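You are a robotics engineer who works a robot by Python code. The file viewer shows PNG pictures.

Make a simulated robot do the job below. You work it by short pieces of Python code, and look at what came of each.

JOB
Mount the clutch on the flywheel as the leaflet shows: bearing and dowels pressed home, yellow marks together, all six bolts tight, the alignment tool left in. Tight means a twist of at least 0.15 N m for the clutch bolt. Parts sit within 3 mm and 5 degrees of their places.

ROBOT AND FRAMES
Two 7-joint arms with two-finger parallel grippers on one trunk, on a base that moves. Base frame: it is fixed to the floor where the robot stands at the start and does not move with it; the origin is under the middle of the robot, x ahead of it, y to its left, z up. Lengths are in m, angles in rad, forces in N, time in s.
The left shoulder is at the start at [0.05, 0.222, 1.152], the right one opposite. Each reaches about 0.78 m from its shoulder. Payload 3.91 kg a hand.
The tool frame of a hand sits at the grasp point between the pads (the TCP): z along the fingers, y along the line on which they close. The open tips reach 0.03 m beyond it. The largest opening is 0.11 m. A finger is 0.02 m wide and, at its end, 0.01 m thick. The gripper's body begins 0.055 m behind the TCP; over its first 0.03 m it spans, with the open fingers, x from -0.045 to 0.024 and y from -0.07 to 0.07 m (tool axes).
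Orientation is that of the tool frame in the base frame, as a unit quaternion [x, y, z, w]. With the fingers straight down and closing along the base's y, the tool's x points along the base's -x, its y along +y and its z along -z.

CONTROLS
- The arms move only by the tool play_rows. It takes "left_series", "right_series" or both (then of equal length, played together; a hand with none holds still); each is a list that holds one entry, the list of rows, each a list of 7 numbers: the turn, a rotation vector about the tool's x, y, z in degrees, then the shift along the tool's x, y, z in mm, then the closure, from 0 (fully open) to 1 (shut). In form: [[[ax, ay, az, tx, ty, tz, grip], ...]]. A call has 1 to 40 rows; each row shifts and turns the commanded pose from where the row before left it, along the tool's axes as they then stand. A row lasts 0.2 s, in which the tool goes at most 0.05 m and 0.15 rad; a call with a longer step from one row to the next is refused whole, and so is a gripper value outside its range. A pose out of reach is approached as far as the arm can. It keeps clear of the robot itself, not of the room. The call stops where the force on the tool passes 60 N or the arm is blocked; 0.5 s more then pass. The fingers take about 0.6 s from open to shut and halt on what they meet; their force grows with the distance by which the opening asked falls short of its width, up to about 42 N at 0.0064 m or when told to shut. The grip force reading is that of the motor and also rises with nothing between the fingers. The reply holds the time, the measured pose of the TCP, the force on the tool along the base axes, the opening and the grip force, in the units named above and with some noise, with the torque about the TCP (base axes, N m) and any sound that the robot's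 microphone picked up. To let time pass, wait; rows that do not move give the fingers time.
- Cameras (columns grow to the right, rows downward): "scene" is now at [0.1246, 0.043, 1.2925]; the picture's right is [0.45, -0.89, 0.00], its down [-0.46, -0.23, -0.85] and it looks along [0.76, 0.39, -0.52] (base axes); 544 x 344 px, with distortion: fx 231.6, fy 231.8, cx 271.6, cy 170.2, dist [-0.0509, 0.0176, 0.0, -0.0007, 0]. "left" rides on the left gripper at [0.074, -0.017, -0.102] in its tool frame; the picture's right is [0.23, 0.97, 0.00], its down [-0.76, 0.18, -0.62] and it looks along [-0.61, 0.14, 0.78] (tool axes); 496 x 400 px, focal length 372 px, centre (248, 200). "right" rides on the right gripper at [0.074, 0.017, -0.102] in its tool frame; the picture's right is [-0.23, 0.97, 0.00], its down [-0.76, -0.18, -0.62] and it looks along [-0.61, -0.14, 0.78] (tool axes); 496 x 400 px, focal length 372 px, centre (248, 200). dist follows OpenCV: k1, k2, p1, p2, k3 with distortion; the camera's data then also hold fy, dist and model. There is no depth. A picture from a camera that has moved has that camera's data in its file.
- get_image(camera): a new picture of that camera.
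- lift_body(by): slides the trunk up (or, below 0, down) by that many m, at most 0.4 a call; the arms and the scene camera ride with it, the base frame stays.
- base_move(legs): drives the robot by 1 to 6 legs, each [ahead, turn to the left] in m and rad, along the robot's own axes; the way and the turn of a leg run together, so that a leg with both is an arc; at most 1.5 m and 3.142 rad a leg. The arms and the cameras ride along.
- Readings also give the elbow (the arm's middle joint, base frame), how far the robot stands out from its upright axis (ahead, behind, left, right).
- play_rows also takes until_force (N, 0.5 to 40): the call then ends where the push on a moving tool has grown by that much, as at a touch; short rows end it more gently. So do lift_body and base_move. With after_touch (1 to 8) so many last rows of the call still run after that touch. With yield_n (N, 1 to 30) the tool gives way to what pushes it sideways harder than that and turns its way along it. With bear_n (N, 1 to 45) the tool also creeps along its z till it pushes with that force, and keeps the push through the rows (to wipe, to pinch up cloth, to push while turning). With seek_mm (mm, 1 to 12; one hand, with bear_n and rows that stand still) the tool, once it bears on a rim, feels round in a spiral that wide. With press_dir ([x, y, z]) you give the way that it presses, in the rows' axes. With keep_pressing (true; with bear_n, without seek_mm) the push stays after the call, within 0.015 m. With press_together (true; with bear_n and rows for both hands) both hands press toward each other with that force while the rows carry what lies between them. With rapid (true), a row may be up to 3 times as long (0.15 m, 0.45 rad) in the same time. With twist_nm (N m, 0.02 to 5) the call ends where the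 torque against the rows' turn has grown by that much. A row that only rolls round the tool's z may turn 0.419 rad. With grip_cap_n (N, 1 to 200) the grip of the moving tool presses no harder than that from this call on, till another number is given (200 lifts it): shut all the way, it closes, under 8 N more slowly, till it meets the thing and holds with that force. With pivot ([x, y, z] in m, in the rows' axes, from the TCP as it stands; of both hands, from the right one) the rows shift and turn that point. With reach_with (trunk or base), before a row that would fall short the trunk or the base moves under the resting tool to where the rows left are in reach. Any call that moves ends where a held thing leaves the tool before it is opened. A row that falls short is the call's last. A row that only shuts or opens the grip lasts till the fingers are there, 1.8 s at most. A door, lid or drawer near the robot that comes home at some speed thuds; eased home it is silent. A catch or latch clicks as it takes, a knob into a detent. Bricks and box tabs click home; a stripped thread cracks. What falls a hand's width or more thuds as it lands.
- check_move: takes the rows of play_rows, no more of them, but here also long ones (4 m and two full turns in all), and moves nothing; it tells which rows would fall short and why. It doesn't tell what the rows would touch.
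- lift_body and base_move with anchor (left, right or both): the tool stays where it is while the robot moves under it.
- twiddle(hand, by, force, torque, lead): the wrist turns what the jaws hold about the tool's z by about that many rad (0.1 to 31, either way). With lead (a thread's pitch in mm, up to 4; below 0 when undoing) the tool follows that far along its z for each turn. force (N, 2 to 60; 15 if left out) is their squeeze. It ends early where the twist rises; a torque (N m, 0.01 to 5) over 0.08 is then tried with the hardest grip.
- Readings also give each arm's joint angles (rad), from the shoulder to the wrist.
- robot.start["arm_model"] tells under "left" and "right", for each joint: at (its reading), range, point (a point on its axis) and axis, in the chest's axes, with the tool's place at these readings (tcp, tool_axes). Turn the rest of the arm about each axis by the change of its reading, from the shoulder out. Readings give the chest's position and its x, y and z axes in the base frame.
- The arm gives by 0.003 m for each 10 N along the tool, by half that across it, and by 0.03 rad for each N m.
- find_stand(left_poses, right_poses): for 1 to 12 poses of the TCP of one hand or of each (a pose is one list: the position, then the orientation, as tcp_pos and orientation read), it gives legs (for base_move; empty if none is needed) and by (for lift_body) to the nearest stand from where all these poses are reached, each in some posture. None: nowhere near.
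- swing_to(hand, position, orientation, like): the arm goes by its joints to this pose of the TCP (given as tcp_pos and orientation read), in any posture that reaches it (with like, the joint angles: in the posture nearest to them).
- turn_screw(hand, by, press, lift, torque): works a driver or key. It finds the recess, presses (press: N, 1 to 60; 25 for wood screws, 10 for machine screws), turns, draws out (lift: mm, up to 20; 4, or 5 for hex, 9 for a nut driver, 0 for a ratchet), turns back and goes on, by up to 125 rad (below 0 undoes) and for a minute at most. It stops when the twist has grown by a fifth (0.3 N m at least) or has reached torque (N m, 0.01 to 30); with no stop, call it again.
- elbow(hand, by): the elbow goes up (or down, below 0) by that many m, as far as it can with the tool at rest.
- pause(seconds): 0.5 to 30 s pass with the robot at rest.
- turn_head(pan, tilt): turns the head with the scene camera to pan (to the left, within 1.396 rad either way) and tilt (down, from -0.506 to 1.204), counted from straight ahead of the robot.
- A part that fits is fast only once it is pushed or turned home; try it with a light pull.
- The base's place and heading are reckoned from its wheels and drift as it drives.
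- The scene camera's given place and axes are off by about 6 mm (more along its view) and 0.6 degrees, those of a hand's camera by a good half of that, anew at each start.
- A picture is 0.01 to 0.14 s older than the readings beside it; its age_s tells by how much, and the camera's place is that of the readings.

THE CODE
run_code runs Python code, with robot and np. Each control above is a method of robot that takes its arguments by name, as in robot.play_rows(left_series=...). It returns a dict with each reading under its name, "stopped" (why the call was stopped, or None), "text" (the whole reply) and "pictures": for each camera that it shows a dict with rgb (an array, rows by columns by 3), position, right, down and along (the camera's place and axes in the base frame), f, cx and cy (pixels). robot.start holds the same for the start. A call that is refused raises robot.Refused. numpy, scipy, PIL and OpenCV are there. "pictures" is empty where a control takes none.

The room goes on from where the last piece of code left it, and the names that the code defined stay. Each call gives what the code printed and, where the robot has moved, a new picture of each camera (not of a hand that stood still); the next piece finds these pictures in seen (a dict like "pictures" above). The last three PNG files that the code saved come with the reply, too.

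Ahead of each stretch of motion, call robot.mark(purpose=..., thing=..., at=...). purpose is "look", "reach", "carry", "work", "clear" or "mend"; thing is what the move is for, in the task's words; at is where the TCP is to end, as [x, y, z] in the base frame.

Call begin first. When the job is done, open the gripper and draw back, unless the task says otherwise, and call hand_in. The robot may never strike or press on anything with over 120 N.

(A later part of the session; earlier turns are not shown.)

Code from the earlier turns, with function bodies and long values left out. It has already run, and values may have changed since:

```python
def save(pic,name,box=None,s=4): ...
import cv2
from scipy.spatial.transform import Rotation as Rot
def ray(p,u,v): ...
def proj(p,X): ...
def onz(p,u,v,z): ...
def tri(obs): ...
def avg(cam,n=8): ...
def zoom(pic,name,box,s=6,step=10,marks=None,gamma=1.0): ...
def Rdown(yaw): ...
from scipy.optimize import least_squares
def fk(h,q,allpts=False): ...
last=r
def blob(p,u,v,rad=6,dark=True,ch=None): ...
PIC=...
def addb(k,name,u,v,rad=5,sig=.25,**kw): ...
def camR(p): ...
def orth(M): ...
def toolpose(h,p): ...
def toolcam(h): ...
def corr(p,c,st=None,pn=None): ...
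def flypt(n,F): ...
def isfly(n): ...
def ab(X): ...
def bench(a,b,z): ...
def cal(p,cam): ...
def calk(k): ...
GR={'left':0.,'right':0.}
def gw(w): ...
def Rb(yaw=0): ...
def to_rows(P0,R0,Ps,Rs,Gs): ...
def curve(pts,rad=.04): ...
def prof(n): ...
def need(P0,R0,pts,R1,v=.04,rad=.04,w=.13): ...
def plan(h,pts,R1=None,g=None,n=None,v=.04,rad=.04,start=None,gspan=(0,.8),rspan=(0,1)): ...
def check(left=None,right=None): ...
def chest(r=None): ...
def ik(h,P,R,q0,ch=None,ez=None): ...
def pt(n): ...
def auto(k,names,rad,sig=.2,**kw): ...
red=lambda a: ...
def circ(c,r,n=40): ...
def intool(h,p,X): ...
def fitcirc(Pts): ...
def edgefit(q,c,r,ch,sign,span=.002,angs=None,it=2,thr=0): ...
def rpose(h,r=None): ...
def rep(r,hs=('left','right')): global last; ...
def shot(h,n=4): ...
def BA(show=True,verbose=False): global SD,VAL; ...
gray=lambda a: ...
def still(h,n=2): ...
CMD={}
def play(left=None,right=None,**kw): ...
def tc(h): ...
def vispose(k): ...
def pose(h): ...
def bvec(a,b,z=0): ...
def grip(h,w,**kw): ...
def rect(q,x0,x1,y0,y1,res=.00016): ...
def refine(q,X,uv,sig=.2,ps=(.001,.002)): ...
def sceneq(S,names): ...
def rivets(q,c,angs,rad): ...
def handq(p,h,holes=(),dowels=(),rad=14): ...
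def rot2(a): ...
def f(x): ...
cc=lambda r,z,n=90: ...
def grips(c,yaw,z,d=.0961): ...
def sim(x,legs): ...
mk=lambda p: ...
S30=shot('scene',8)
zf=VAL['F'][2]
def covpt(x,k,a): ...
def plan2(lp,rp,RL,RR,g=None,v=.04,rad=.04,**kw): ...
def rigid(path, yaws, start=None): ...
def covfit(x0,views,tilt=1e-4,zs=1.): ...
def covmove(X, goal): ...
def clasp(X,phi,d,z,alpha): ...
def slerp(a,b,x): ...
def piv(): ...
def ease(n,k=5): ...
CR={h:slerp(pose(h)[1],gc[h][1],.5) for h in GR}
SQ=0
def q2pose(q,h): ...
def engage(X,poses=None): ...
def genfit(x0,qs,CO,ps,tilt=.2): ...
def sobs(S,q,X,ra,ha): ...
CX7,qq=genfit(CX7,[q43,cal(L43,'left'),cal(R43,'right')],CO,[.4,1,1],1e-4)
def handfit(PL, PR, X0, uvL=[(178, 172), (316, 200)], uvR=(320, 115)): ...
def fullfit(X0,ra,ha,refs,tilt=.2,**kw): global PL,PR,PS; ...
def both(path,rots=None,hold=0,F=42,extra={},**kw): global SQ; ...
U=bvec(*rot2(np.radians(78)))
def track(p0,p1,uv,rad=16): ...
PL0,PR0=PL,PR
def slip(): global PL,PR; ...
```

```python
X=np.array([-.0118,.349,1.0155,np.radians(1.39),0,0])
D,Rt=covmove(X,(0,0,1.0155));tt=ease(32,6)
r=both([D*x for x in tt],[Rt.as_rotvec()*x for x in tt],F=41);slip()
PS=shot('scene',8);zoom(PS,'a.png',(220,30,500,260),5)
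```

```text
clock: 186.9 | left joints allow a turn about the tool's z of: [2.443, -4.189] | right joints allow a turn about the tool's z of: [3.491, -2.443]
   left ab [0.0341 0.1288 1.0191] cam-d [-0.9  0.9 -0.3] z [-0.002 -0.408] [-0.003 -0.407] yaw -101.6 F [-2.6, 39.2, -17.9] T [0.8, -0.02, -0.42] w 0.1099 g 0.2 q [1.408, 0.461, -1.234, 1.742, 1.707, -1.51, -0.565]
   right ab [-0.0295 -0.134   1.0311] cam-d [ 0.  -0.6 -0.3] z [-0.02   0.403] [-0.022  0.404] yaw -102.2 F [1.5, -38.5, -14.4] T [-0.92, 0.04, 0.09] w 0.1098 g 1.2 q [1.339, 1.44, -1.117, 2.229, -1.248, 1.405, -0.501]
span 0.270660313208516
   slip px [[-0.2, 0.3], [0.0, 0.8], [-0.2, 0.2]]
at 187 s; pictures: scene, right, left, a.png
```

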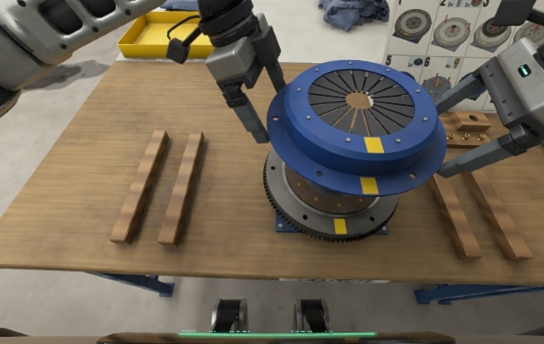

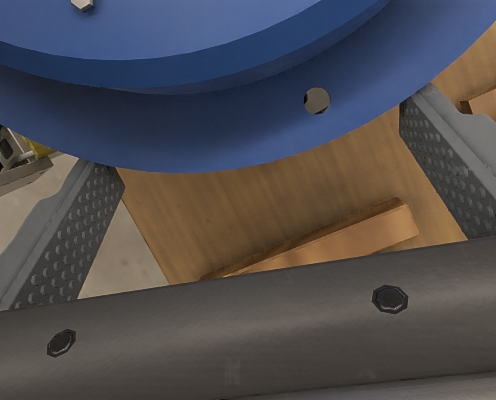

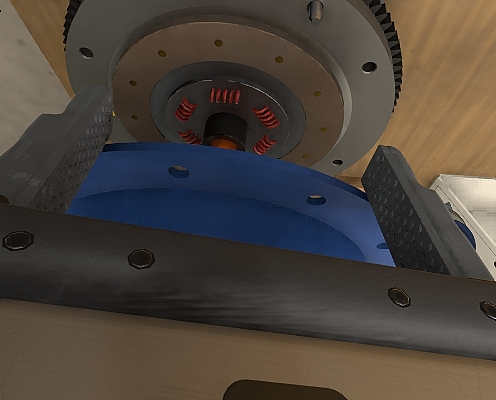

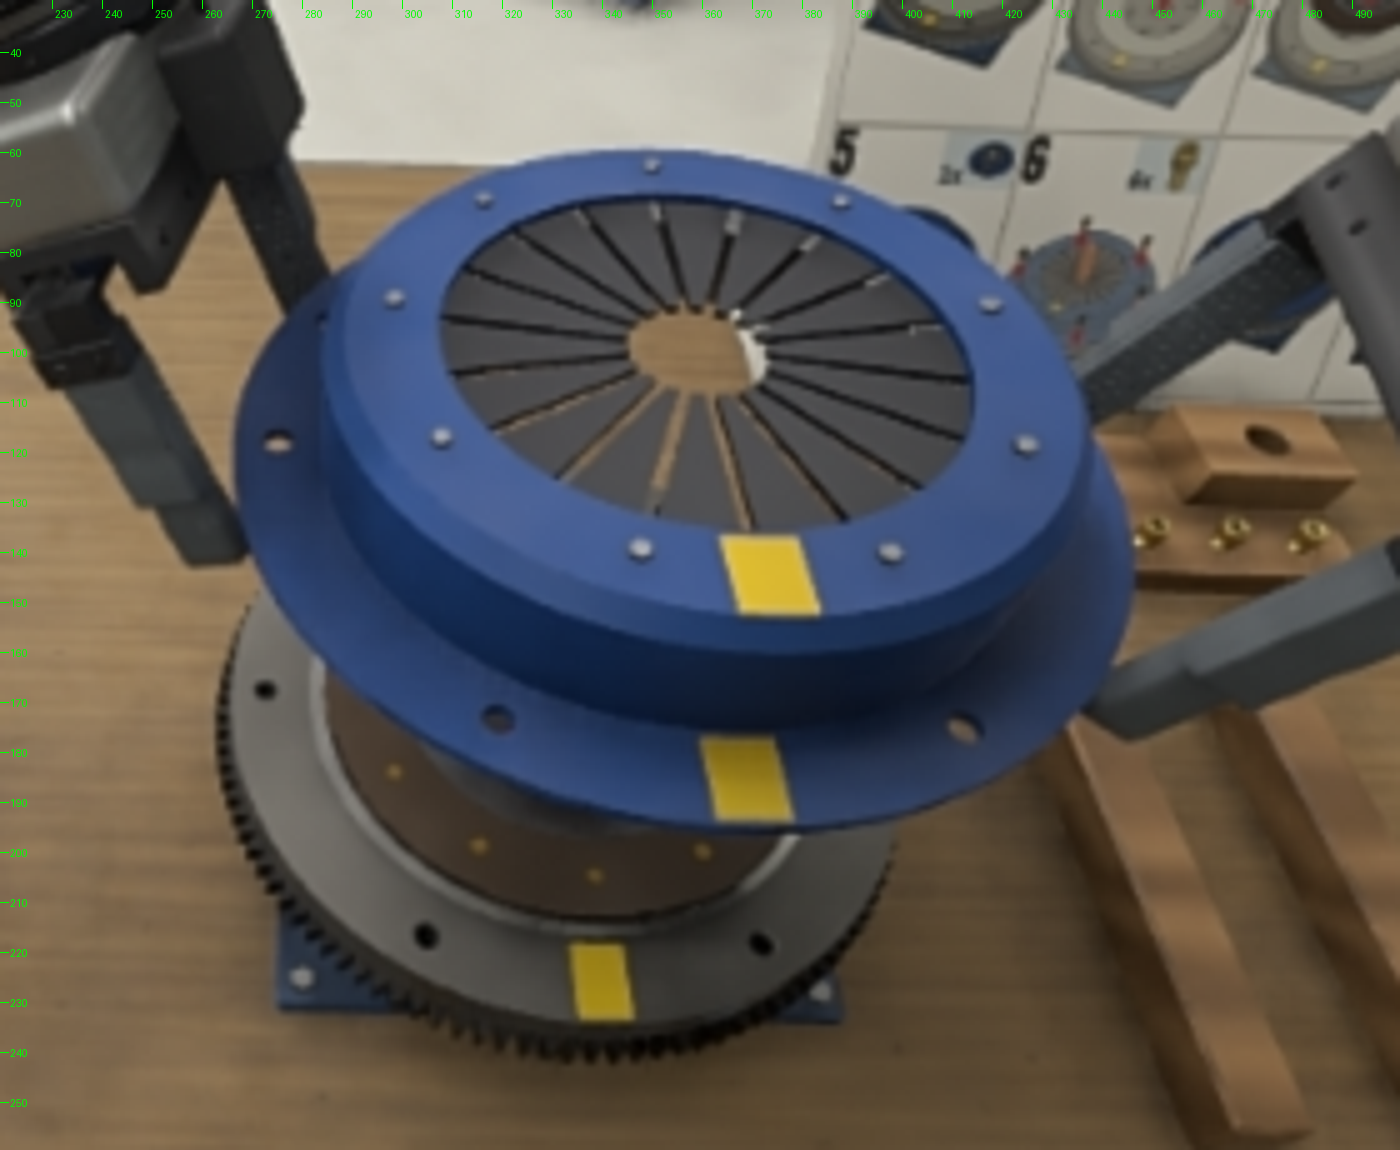

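```python
bw=dict(dark=False,ch=lambda a:a[...,0])
for n,o in [('pbL',[('S2',198.8,213.7),('S4',195.7,231.5),('S30',280,224.5),('L0',370,110.5)]),('pbR',[('S2',300.4,216.2),('S4',301.7,234.2),('S30',383.6,227),('L0',189.4,116.4)])]:
    VAL[n],e=tri([(calk(k),*blob(PIC[k][0],u,v,4 if k[0]=='S' else 7,**bw)[0]) for k,u,v in o]);print(n,ab(VAL[n]),e)
    VAL[n]=onz(calk('S30'),*blob(S30,*o[2][1:],4,**bw)[0],VAL[n][2])
PB={n:VAL[n].copy() for n in('pbL','pbR')}
def cover_now(X0,ra,sh=(),lh=(),tilt=.2):
    global PS,PL,PR
    PS=shot('scene',8);slip();q=cal(PS,'scene');ql=cal(PL,'left');qr=cal(PR,'right')
    CO=sobs(PS,q,X0,ra,[])+[(0,'w',pt(n),np.array(blob(PS,*proj(q,pt(n)),5)[0]),.12) for n in sh]+[(0,'w',PB['pbL'],np.array(blob(PS,*proj(q,PB['pbL']),4,**bw)[0]),.12)]
    # fixed marks on the bench, tracked from the picture S30
    for uv,z in [((396,122),.837),((410,122),.837),((472,118),.858),((465,255),.84),((510,256),.84),((385,229),.83)]:
        d=track(S30,PS,uv,6);w=onz(calk('S30'),*uv,z)
        if np.abs(np.array(uv)+d-proj(q,w)).max()<1: CO.append((0,'w',w,np.array(uv)+d,.2))
    CO+=[(1,'h',90,np.array([178.2,171.2])+track(PL0,PL,(178,171)),.5),(1,'h',60,np.array([315.6,199.6])+track(PL0,PL,(315,199)),.5),(2,'h',-90,np.array([316.4,100.5])+track(PR0,PR,(316,100),22),.5)]
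    CO+=[(1,'w',pt(n),np.array(blob(PL,*proj(ql,pt(n)),14)[0]),.4) for n in lh]
    return genfit(X0,[q,ql,qr],CO,[1,1,1],tilt)
ob={160:(347.7,139),-160:(397.6,139.8),-120:(424.9,118.2),-80:(417.5,90.3),-40:(387.7,69.8),0:(350,62.4),40:(316.4,69.5),80:(298.4,89.1),120:(307.8,116.8)}
q=cal(PS,'scene');s=least_squares(lambda x:np.concatenate([proj(q,covpt(x,'r',a))-uv for a,uv in ob.items()]),[0,0,1.015,0,0,0],x_scale=.001)
RA=list(range(-160,161,40));X,qq=cover_now(s.x,RA,['h90','h150','h-150'],['h150','h30'])
```

```text
pbL [-0.0998  0.0998  0.8331] [0.26, 0.15, 0.19, 0.41]
pbR [-0.1008 -0.0998  0.8342] [0.32, 0.14, 0.05, 0.27]
   slip px [[-0.3, 0.3], [0.0, 0.8], [-0.2, 0.2]]
cover [ 0.0021 -0.002   1.0151] yaw -0.52 tilt [-1.97  1.23] sd [0.2 0.2 0.2 1.2 1.5 1.8] cost 12.4 []
at 187 s; pictures: none, as the robot has not moved
```

```python
def goto(X,goal,n,k=4,F=41,**kw):
    D,Rt=covmove(X,goal);tt=ease(n,k);return both([D*x for x in tt],[Rt.as_rotvec()*x for x in tt],F=F,**kw)
r=goto(X,(0,0,.955),11)
X,qq=cover_now(np.array([0,0,.955,0,0,0]),RA,['h150','h-150'],[])
```

```text
clock: 189.5 | left joints allow a turn about the tool's z of: [2.443, -3.491] | right joints allow a turn about the tool's z of: [3.491, -2.269]
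   left ab [0.0302 0.1298 0.9641] cam-d [-0.7  0.4 -1. ] z [ 0.011 -0.366] [ 0.011 -0.367] yaw -101.6 F [-2.9, 41.2, -16.1] T [0.86, 0.05, -0.54] w 0.11 g 1.0 q [1.325, 0.475, -1.306, 1.78, 1.585, -1.442, -0.562]
   right ab [-0.0317 -0.1334  0.9659] cam-d [ 0.5 -0.8  0.1] z [-0.013  0.431] [-0.014  0.432] yaw -101.3 F [2.5, -40.0, -15.3] T [-0.93, -0.05, 0.17] w 0.1098 g 1.5 q [1.176, 1.482, -1.216, 2.257, -1.381, 1.182, -0.59]
span 0.2703857906632513
   slip px [[-0.2, -0.1], [0.0, 0.3], [-0.3, -0.2]]
cover [-0.0003 -0.0002  0.9554] yaw -0.07 tilt [-0.13 -0.08] sd [0.3 0.3 0.4 1.4 2.2 2.3] cost 19.6 [((0, 'w', array([0.5115, 0.4126, 0.8806])), array([-3.9, -3. ]))]
at 190 s; pictures: scene, right, left
```

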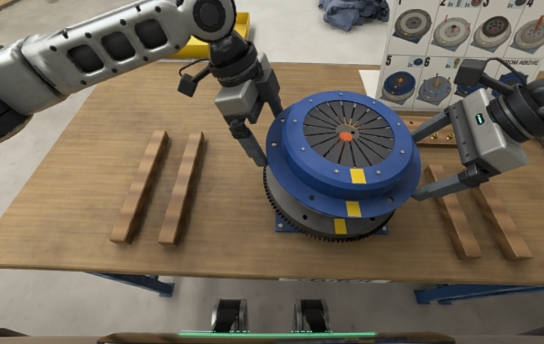

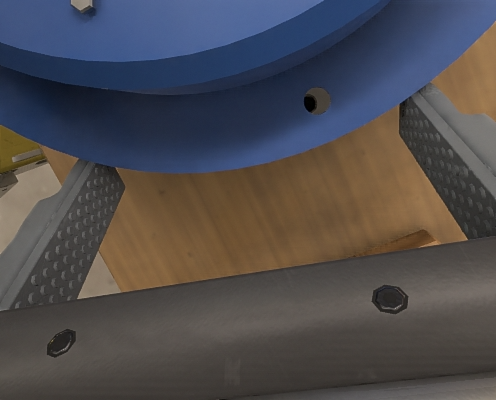

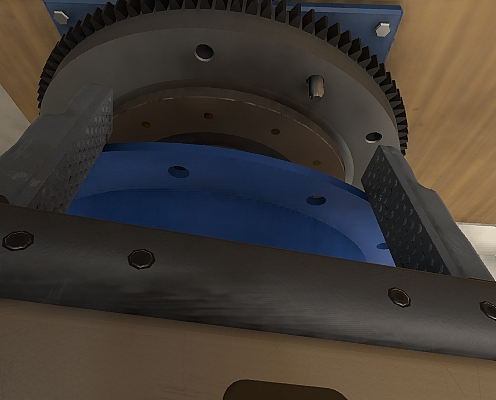

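```python
PLh=PL;qLh=qq[1]
r=goto(X,(0,0,.9045),12)
X,qq=cover_now(np.array([0,0,.9045,0,0,0]),[a for a in RA if a not in(0,-40)],[],[])
zoom(PL,'a.png',(100,60,400,240),5,gamma=.55,marks=proj(qq[1],np.r_[circ(pt('h60'),.005,16),circ(pt('h90'),.005,16),circ(bench(0,0,zf),.1305,180)[20:75]]))
zoom(PR,'b.png',(290,75,345,125),16,5,gamma=.5,marks=proj(qq[2],np.r_[circ(pt('h-90'),.0042,24)]))
zoom(PS,'c.png',(240,90,440,250),6,gamma=.8)
```

```text
clock: 192.3 | left joints allow a turn about the tool's z of: [2.269, -3.84] | right joints allow a turn about the tool's z of: [3.491, -2.269]
   left ab [0.03   0.1306 0.913 ] cam-d [-0.3  0.  -0.7] z [ 0.011 -0.365] [ 0.01  -0.367] yaw -101.6 F [-3.0, 40.5, -15.5] T [0.83, 0.08, -0.53] w 0.11 g 0.9 q [1.234, 0.476, -1.358, 1.756, 1.496, -1.367, -0.606]
   right ab [-0.0309 -0.1334  0.9128] cam-d [ 0.2 -0.5  0.4] z [-0.013  0.435] [-0.014  0.435] yaw -101.3 F [2.4, -40.5, -16.0] T [-0.91, -0.08, 0.17] w 0.1098 g 1.8 q [1.058, 1.459, -1.295, 2.225, -1.497, 1.042, -0.627]
span 0.27092891913484285
   slip px [[-0.1, 0.0], [0.0, 0.2], [0.3, -0.2]]
cover [ 0.0001 -0.0002  0.9034] yaw 0.08 tilt [ 0.35 -0.28] sd [0.3 0.3 0.5 1.8 2.8 3.2] cost 10.0 []
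at 192 s; pictures: scene, right, left, a.png, b.png, c.png
```

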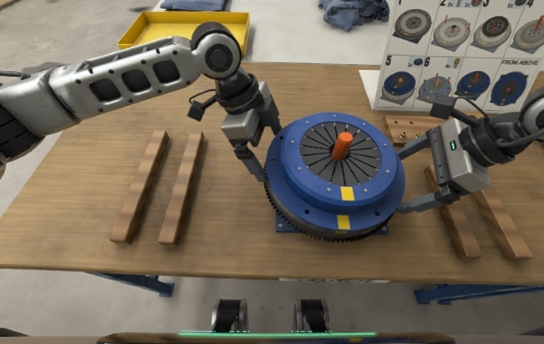

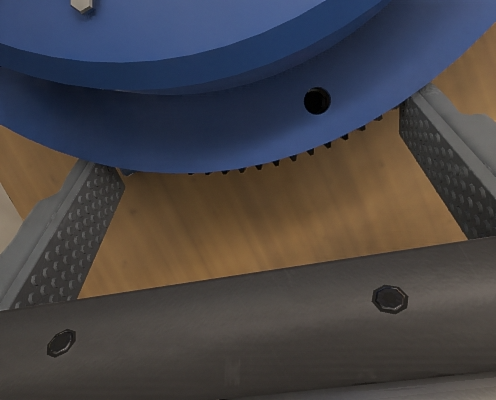

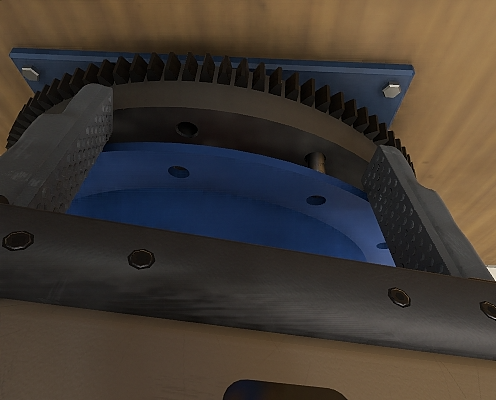

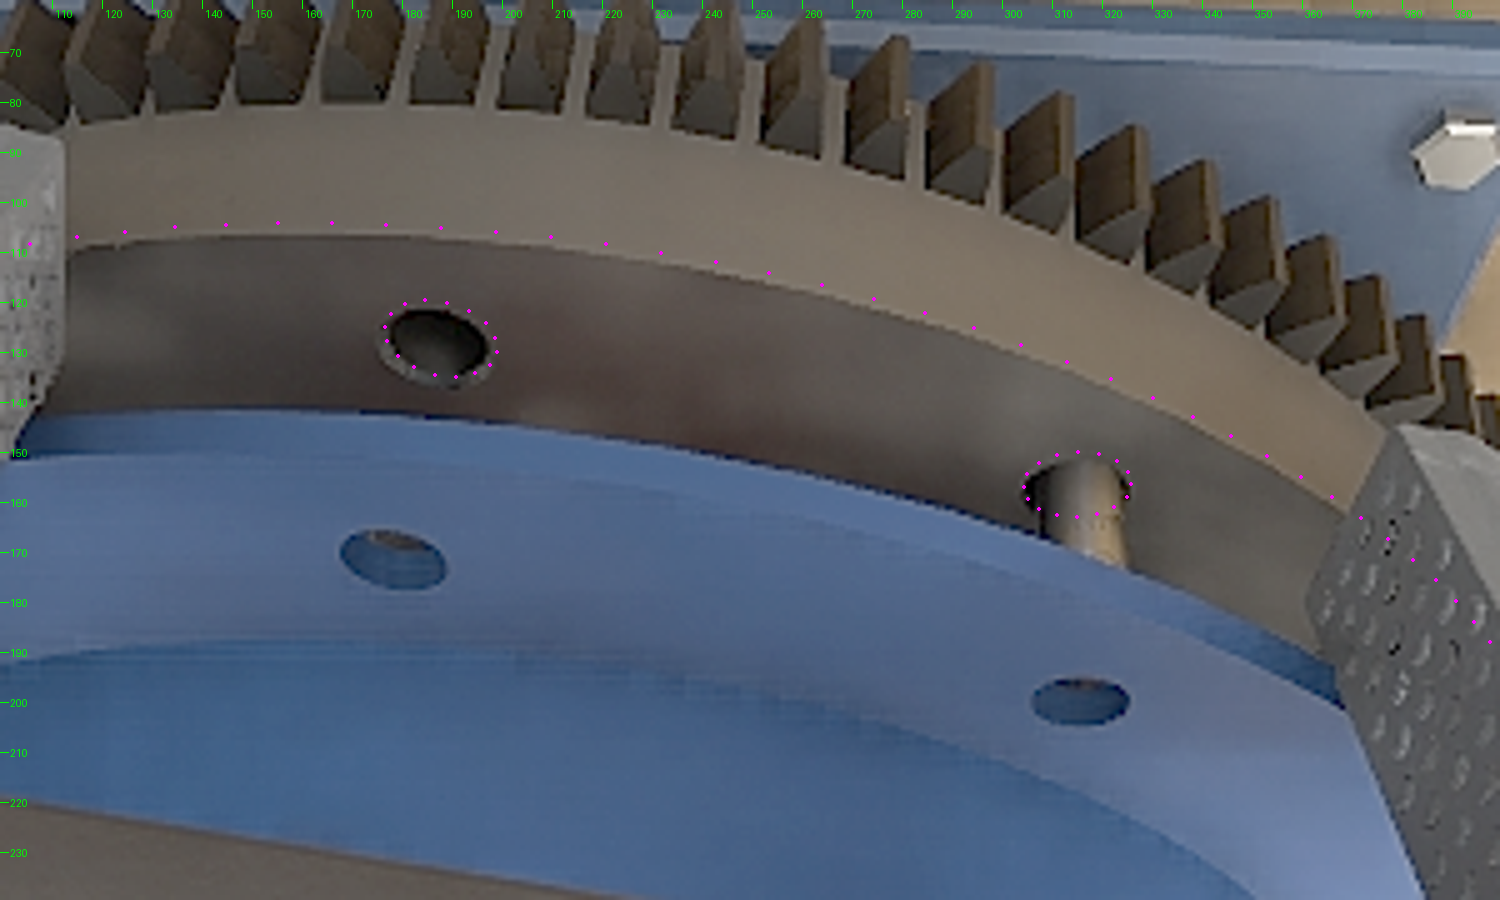

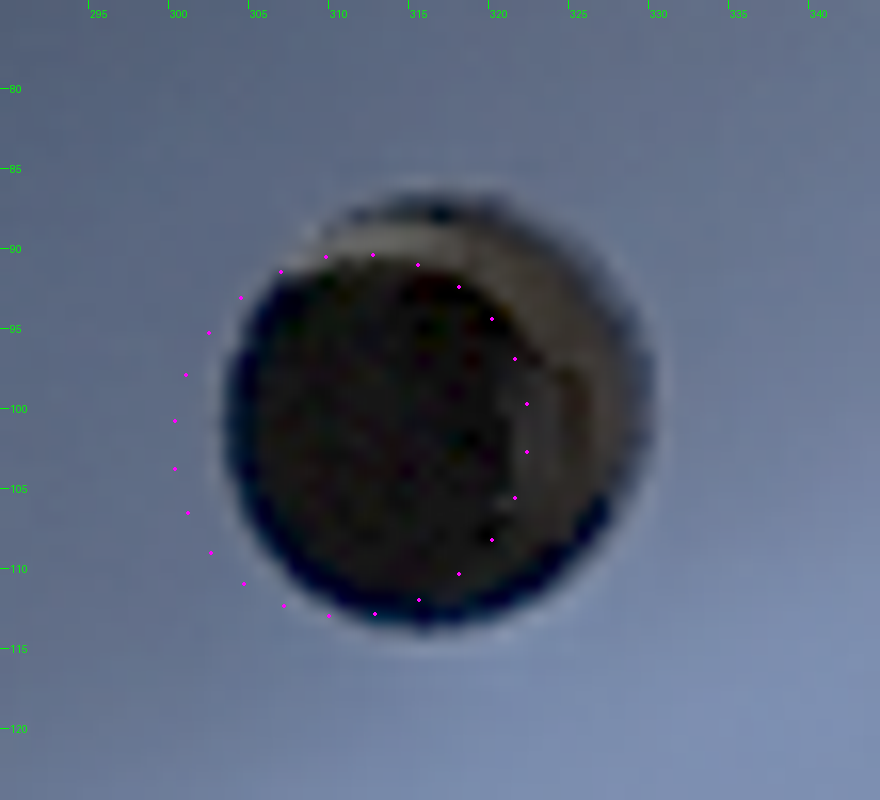

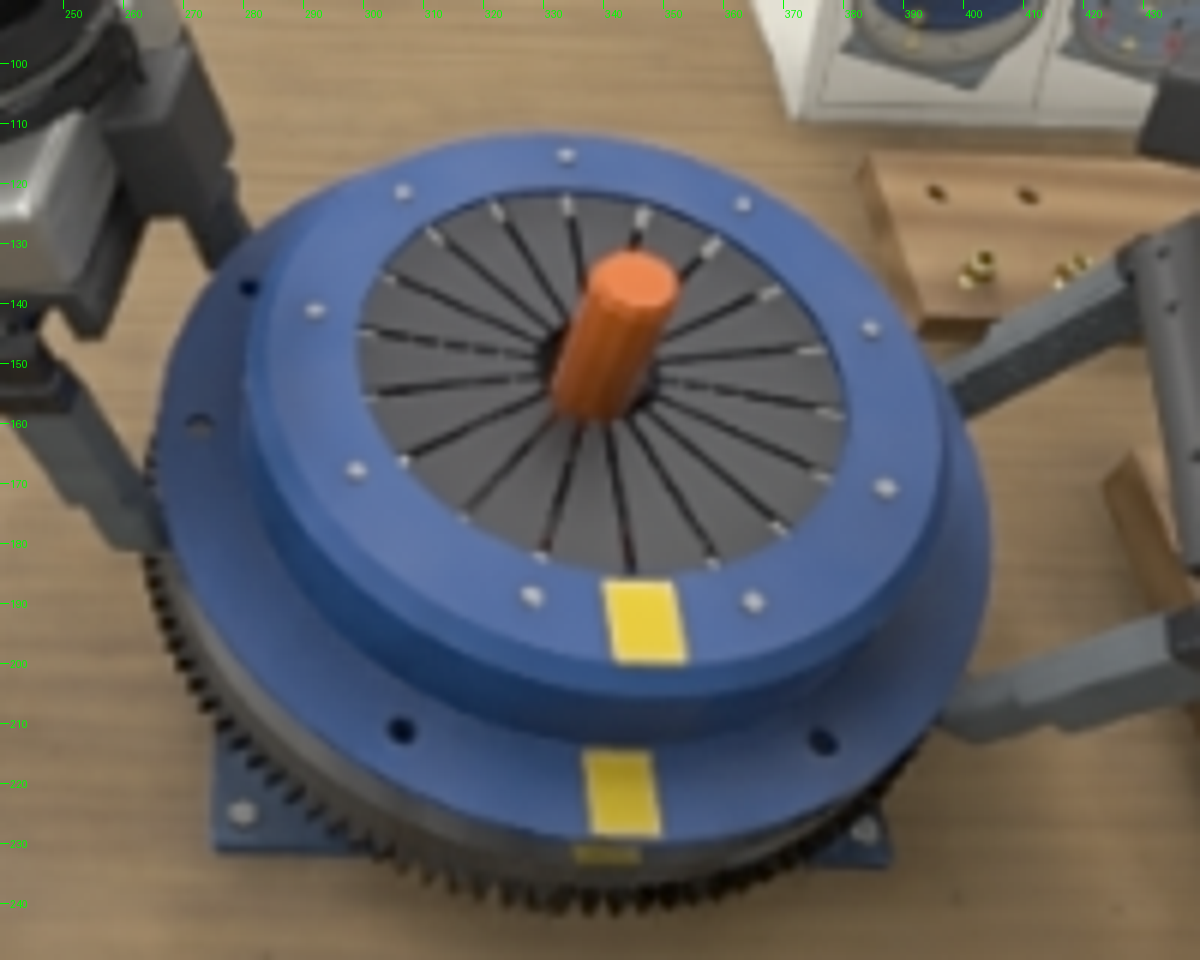

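```python
r=both([bvec(-.0003,.0001,-.013)*x for x in ease(8,3)],F=38,hold=2)
X,qq=cover_now(np.array([0,0,.894,0,0,0]),[a for a in RA if a not in(0,)],[],[])
zoom(PL,'a.png',(100,60,400,240),5,gamma=.55)
zoom(PR,'b.png',(290,75,345,125),10,5,gamma=.5,marks=proj(qq[2],np.r_[circ(pt('h-90'),.0042,24)]))
```

```text
clock: 194.5 | left_mean force: [-3.02, 39.11, -4.12] | right_mean force: [3.09, -37.32, -5.76] | left joints allow a turn about the tool's z of: [2.269, -3.665] | right joints allow a turn about the tool's z of: [3.491, -2.269]
   left ab [0.0307 0.1308 0.9059] cam-d [0.3 0.3 0.2] z [ 0.014 -0.374] [ 0.015 -0.374] yaw -101.6 F [-3.1, 38.7, -3.7] T [0.7, 0.19, -0.57] w 0.11 g 0.2 q [1.216, 0.478, -1.361, 1.749, 1.485, -1.349, -0.621]
   right ab [-0.0309 -0.1328  0.9041] cam-d [ 0.2 -0.2  0.4] z [-0.011  0.445] [-0.011  0.446] yaw -101.2 F [2.1, -37.2, -5.4] T [-0.79, 0.08, 0.07] w 0.1099 g 1.8 q [1.035, 1.459, -1.307, 2.215, -1.51, 1.005, -0.642]
span 0.2707754303414238
   slip px [[-0.1, 0.1], [-0.1, 0.2], [0.3, -0.4]]
cover [-0.0001 -0.0003  0.8955] yaw -0.11 tilt [ 0.54 -0.5 ] sd [0.3 0.3 0.4 1.6 2.7 2.8] cost 6.2 []
at 195 s; pictures: scene, right, left, a.png, b.png
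```

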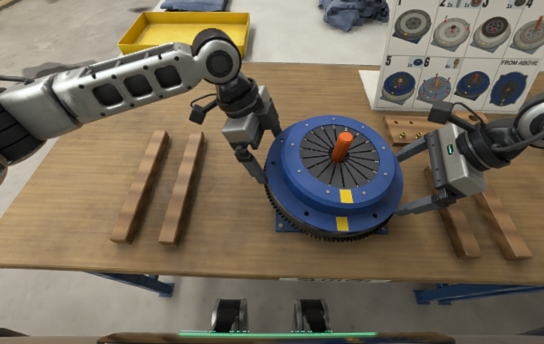

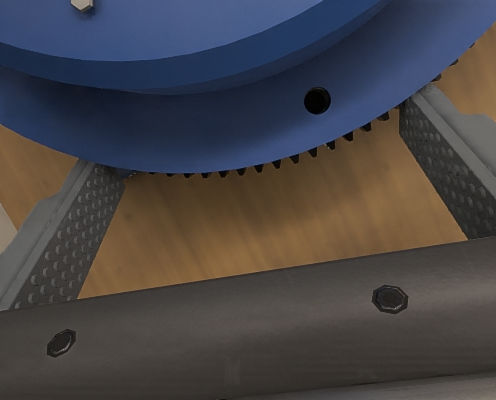

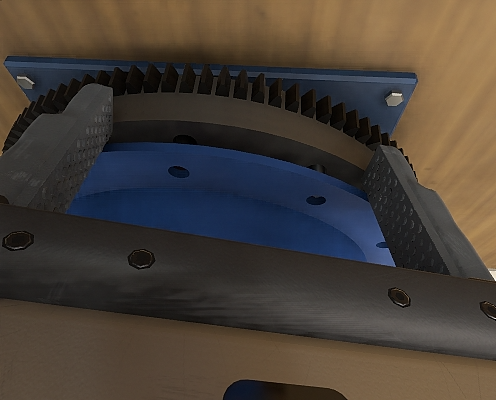

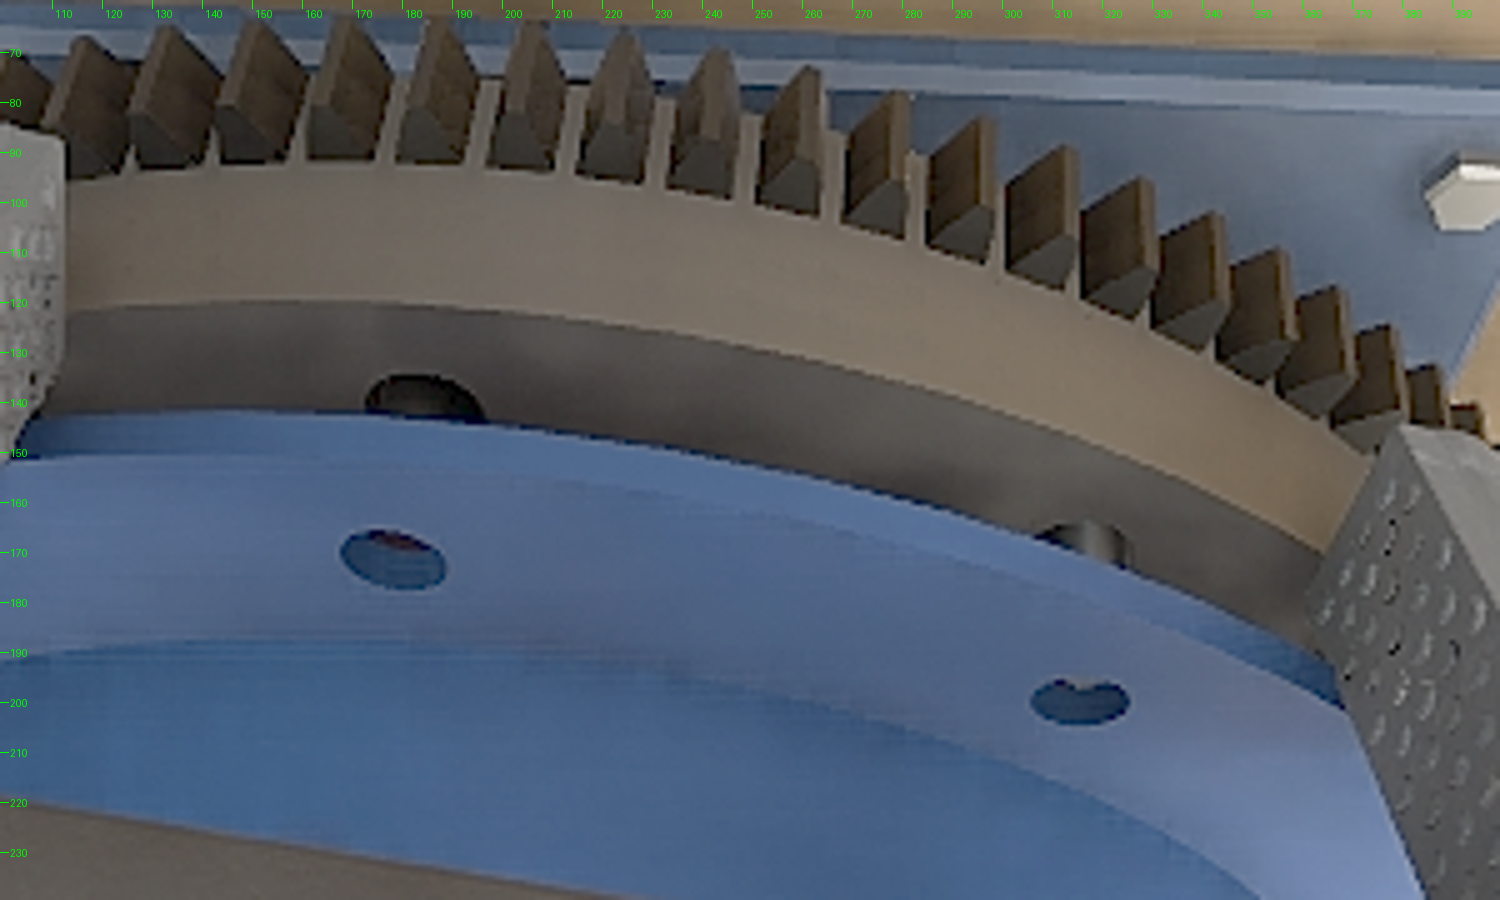

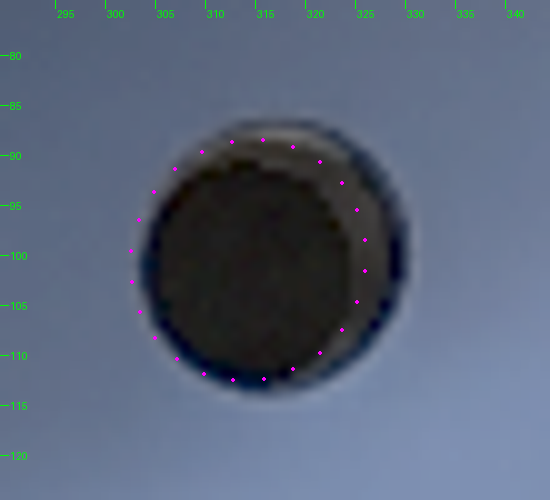

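```python
r=both([[0,0,-.002*x] for x in ease(5,2)],F=22)
def apart(d,dz,n):
    return {h:to_rows(np.zeros(3),CR[h],[(sg*d*U+[0,0,dz])*x for x in ease(n,2)],[CR[h]]*n,[0.]*n) for h,sg in(('left',1),('right',-1))}
r=play(**apart(.017,-.005,14))
for h in GR: CMD[h]=pose(h)
PS=shot('scene',8);PL=shot('left');PR=shot('right')
zoom(PL,'a.png',(100,60,400,260),5,gamma=.55);zoom(PS,'c.png',(240,90,440,250),6,gamma=.8)
```

```text
clock: 195.7 | left joints allow a turn about the tool's z of: [2.269, -3.665] | right joints allow a turn about the tool's z of: [3.665, -2.269]
   left ab [0.0301 0.1303 0.9048] cam-d [-0.2 -0.7 -0.7] z [ 0.015 -0.392] [ 0.015 -0.393] yaw -101.5 F [0.4, 23.2, -3.2] T [0.41, 0.26, -0.37] w 0.1099 g 0.0 q [1.208, 0.487, -1.354, 1.749, 1.496, -1.333, -0.635]
   right ab [-0.0312 -0.1332  0.9036] cam-d [-0.  -0.2  0.3] z [-0.012  0.463] [-0.012  0.463] yaw -101.0 F [2.5, -22.2, -2.8] T [-0.42, 0.1, -0.12] w 0.1098 g 2.0 q [1.025, 1.47, -1.307, 2.211, -1.489, 0.981, -0.668]
span 0.27045874347679677
clock: 198.7 | left joints allow a turn about the tool's z of: [2.269, -3.665] | right joints allow a turn about the tool's z of: [3.665, -2.269]
   left ab [0.0286 0.1374 0.9019] cam-d [ 1.  -0.  -0.9] z [ 0.027 -0.419] [ 0.027 -0.419] yaw -101.2 F [0.3, -0.7, 0.9] T [-0.01, 0.0, -0.01] w 0.1099 g 0.1 q [1.185, 0.524, -1.342, 1.766, 1.501, -1.304, -0.663]
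   right ab [-0.0346 -0.141   0.9011] cam-d [ 0.5 -0.6  0.3] z [-0.01   0.486] [-0.01   0.488] yaw -100.0 F [0.3, -0.1, -0.2] T [0.0, -0.08, 0.05] w 0.1093 g 0.1 q [1.002, 1.504, -1.312, 2.204, -1.449, 0.935, -0.749]
   meas-cmd [-5.  -9.6  1.7] [-29.8 -11.8   3.6]
   meas-cmd [0.4 8.8 2. ] [26.2 -8.7 12.1]
at 199 s; pictures: scene, right, left, a.png, c.png
```

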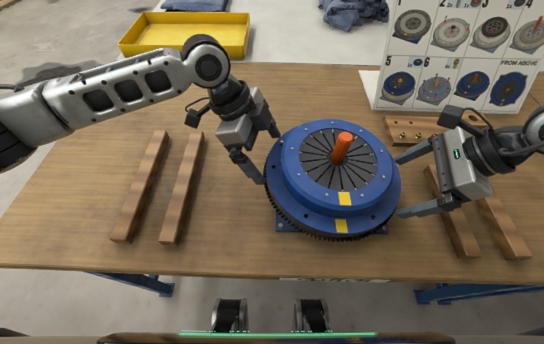

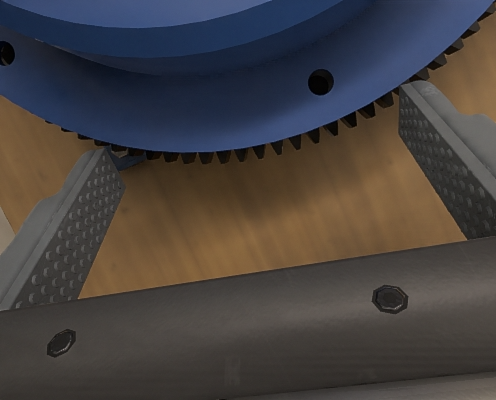

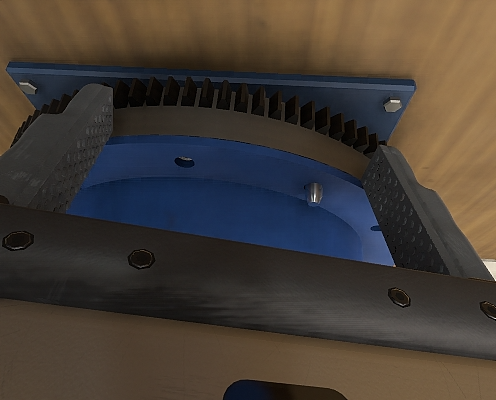

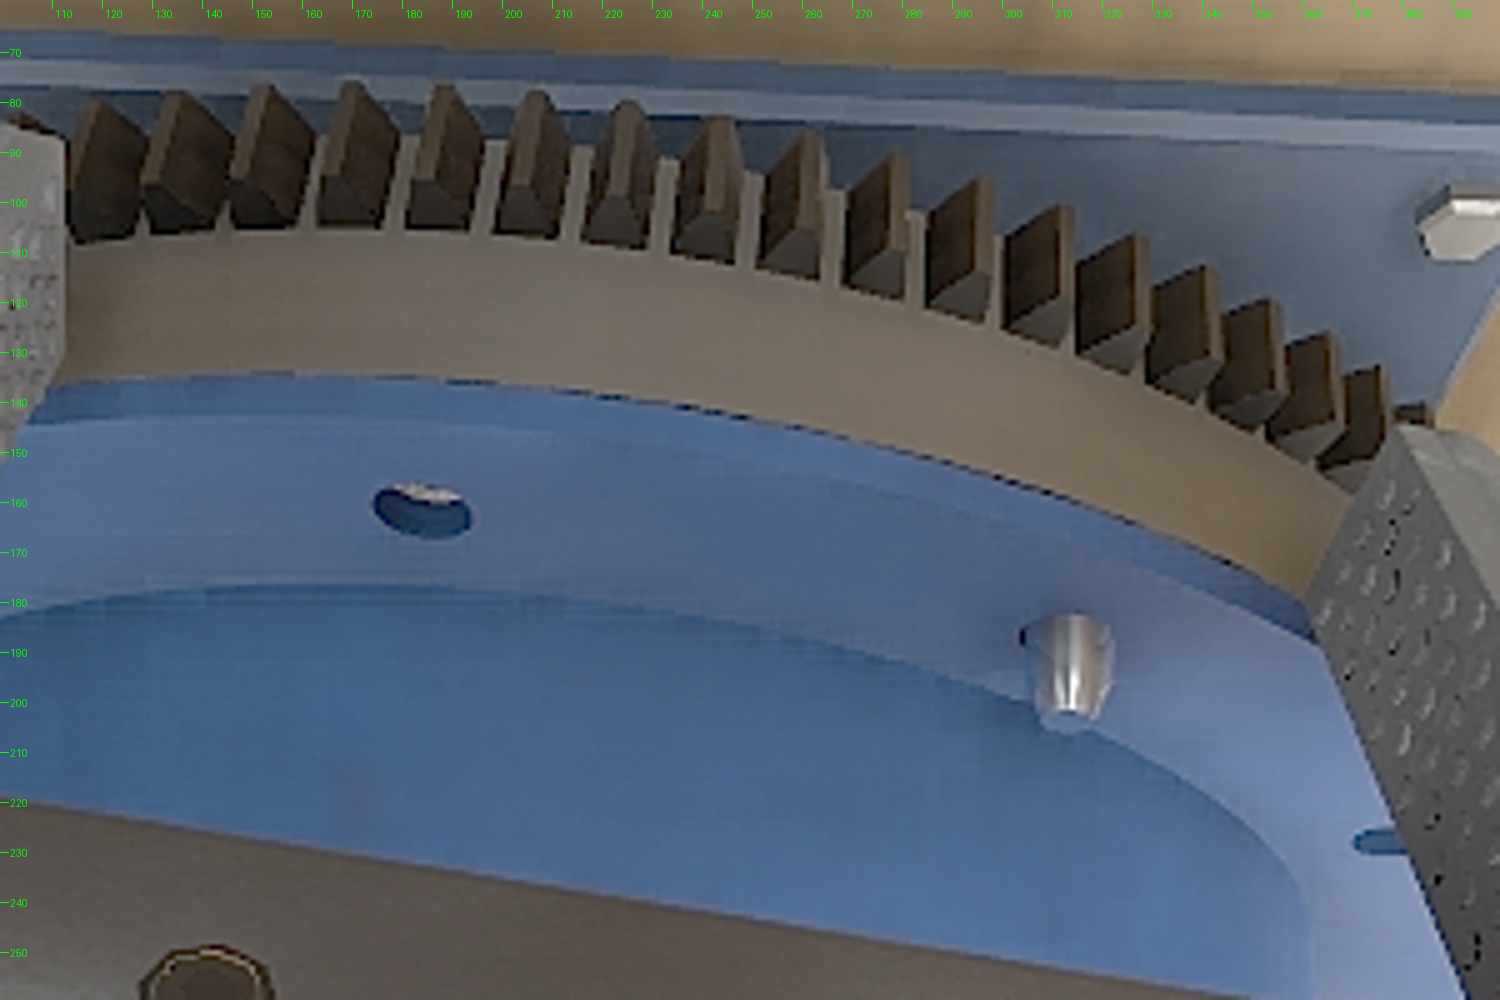

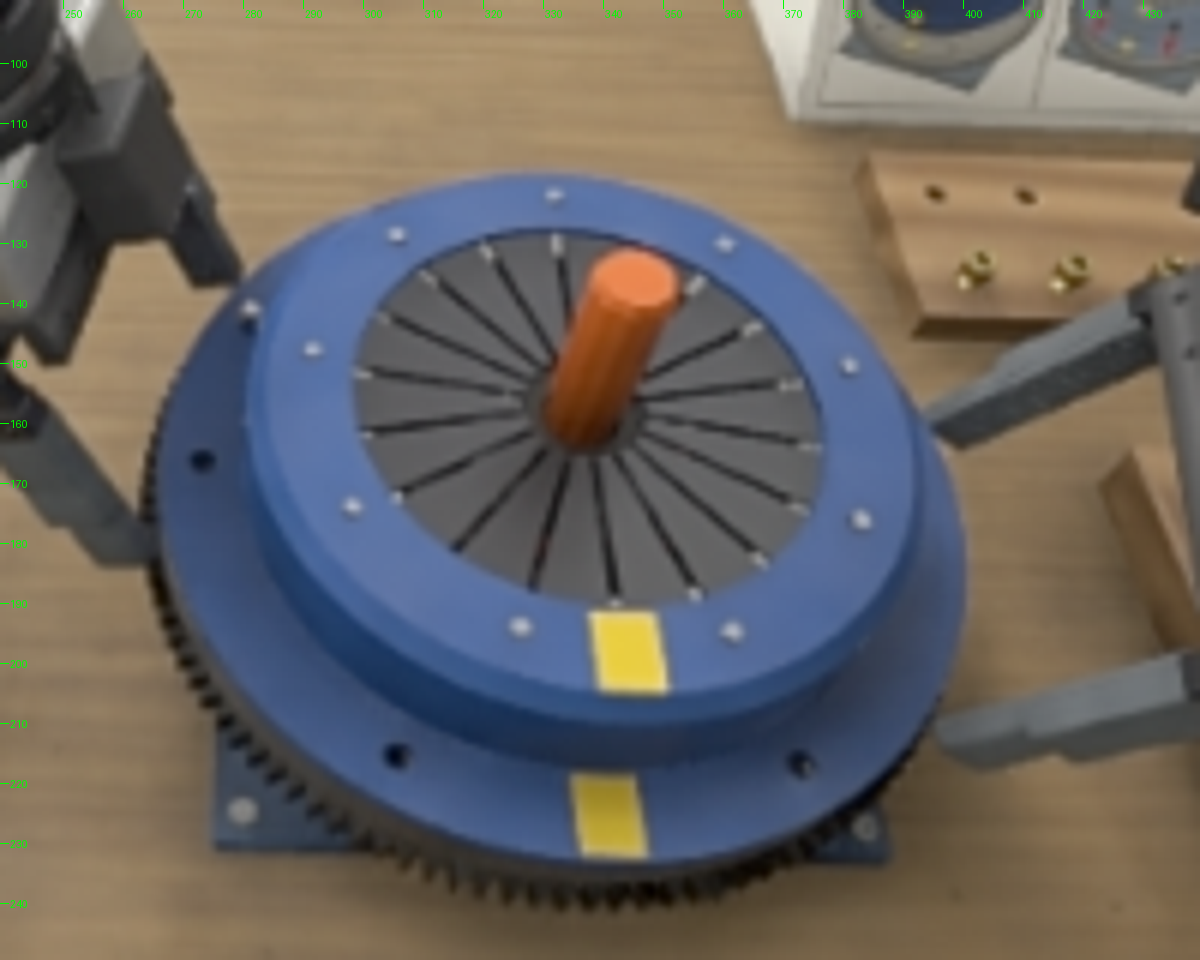

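```python
TL,TR=bench(-.03,.44,1.08),bench(0,-.12,1.06)
robot.mark(purpose='clear',thing='clutch cover',at=list(TR))
Pl,Pr=pose('left')[0],pose('right')[0]
pp=plan2([Pl+.035*U+[0,0,.04],TL],[Pr-.035*U+[0,0,.04],bench(-.02,-.17,1.03),TR],Rb(),Rb(),0.,rspan=(.25,1),rad=.03);print(len(pp['left']));check(**pp)
r=play(**pp)
SA=shot('scene',8);RA_=shot('right')
x0=np.array(last['robot x, y, heading']);goal=np.r_[bench(-.388,-.03,0)[:2],VAL['F'][4]+.0]
s=least_squares(lambda p:np.r_[(sim(x0,mk(p))-goal)[:2],(p[2]+.7)*.1],[-.22,.2,-.7]);legs=[[float(a),float(b)] for a,b in mk(s.x)];print(legs)
robot.mark(purpose='reach',thing='clutch bolts',at=list(bench(.135,-.2,.872)))
r=robot.base_move(legs=legs);rep(r);print(r['robot x, y, heading'],ab(r['chest position']))
for h in GR: CMD[h]=pose(h)
S50=shot('scene',8);R50=shot('right');L50=shot('left');save(S50,'a.png',None,3)
```

```text
20
every row is in reach
clock: 203.0 | left joints allow a turn about the tool's z of: [3.665, -2.094] | right joints allow a turn about the tool's z of: [5.061, -0.873]
   left ab [-0.0285  0.4399  1.0816] cam-d [1.  0.1 0.4] z [ 0.    -0.001] [-0.    -0.001] yaw -0.1 F [0.5, 0.5, -0.2] T [0.01, 0.0, -0.01] w 0.1099 g 0.1 q [1.588, 1.255, -1.162, 2.023, 1.772, -1.948, 0.773]
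   right ab [-0.0004 -0.1194  1.0608] cam-d [-0.9  0.3  0. ] z [ 0.001 -0.001] [0.001 0.   ] yaw -0.0 F [0.5, -0.5, -0.7] T [-0.01, -0.02, 0.02] w 0.1093 g 0.0 q [1.587, 1.038, -1.234, 2.068, -1.391, 1.873, -2.053]
   meas-cmd [ 1.5 -0.1  1.6] [-1.4 -0.1 -2.5]
   meas-cmd [-0.4  0.6  0.8] [-0.7 -0.8 -0.3]
[[-0.20480687835608014, 0.7], [0.0, -1.430856866474631], [0.18965869611989067, 0.7]]
clock: 210.8
   left ab [-0.0292  0.278   1.0817] cam-d [-0.2 -1.1 -0.4] z [0.001 0.002] [0.001 0.001] yaw -2.6 F [-0.7, 0.3, 0.3] T [-0.04, -0.01, 0.0] w 0.1099 g 0.0 q [1.587, 1.253, -1.159, 2.023, 1.77, -1.95, 0.782]
   right ab [-0.0274 -0.2814  1.0614] cam-d [-0.8  0.6  0. ] z [-0.002 -0.001] [-0.001 -0.001] yaw -2.9 F [0.6, -0.1, -1.2] T [0.01, 0.04, -0.02] w 0.1093 g 0.1 q [1.583, 1.033, -1.23, 2.063, -1.393, 1.876, -2.051]
[0.2207, 0.3566, 0.243] [-0.3924 -0.0353  1.1522]
at 211 s; pictures: scene, right, left, a.png
```

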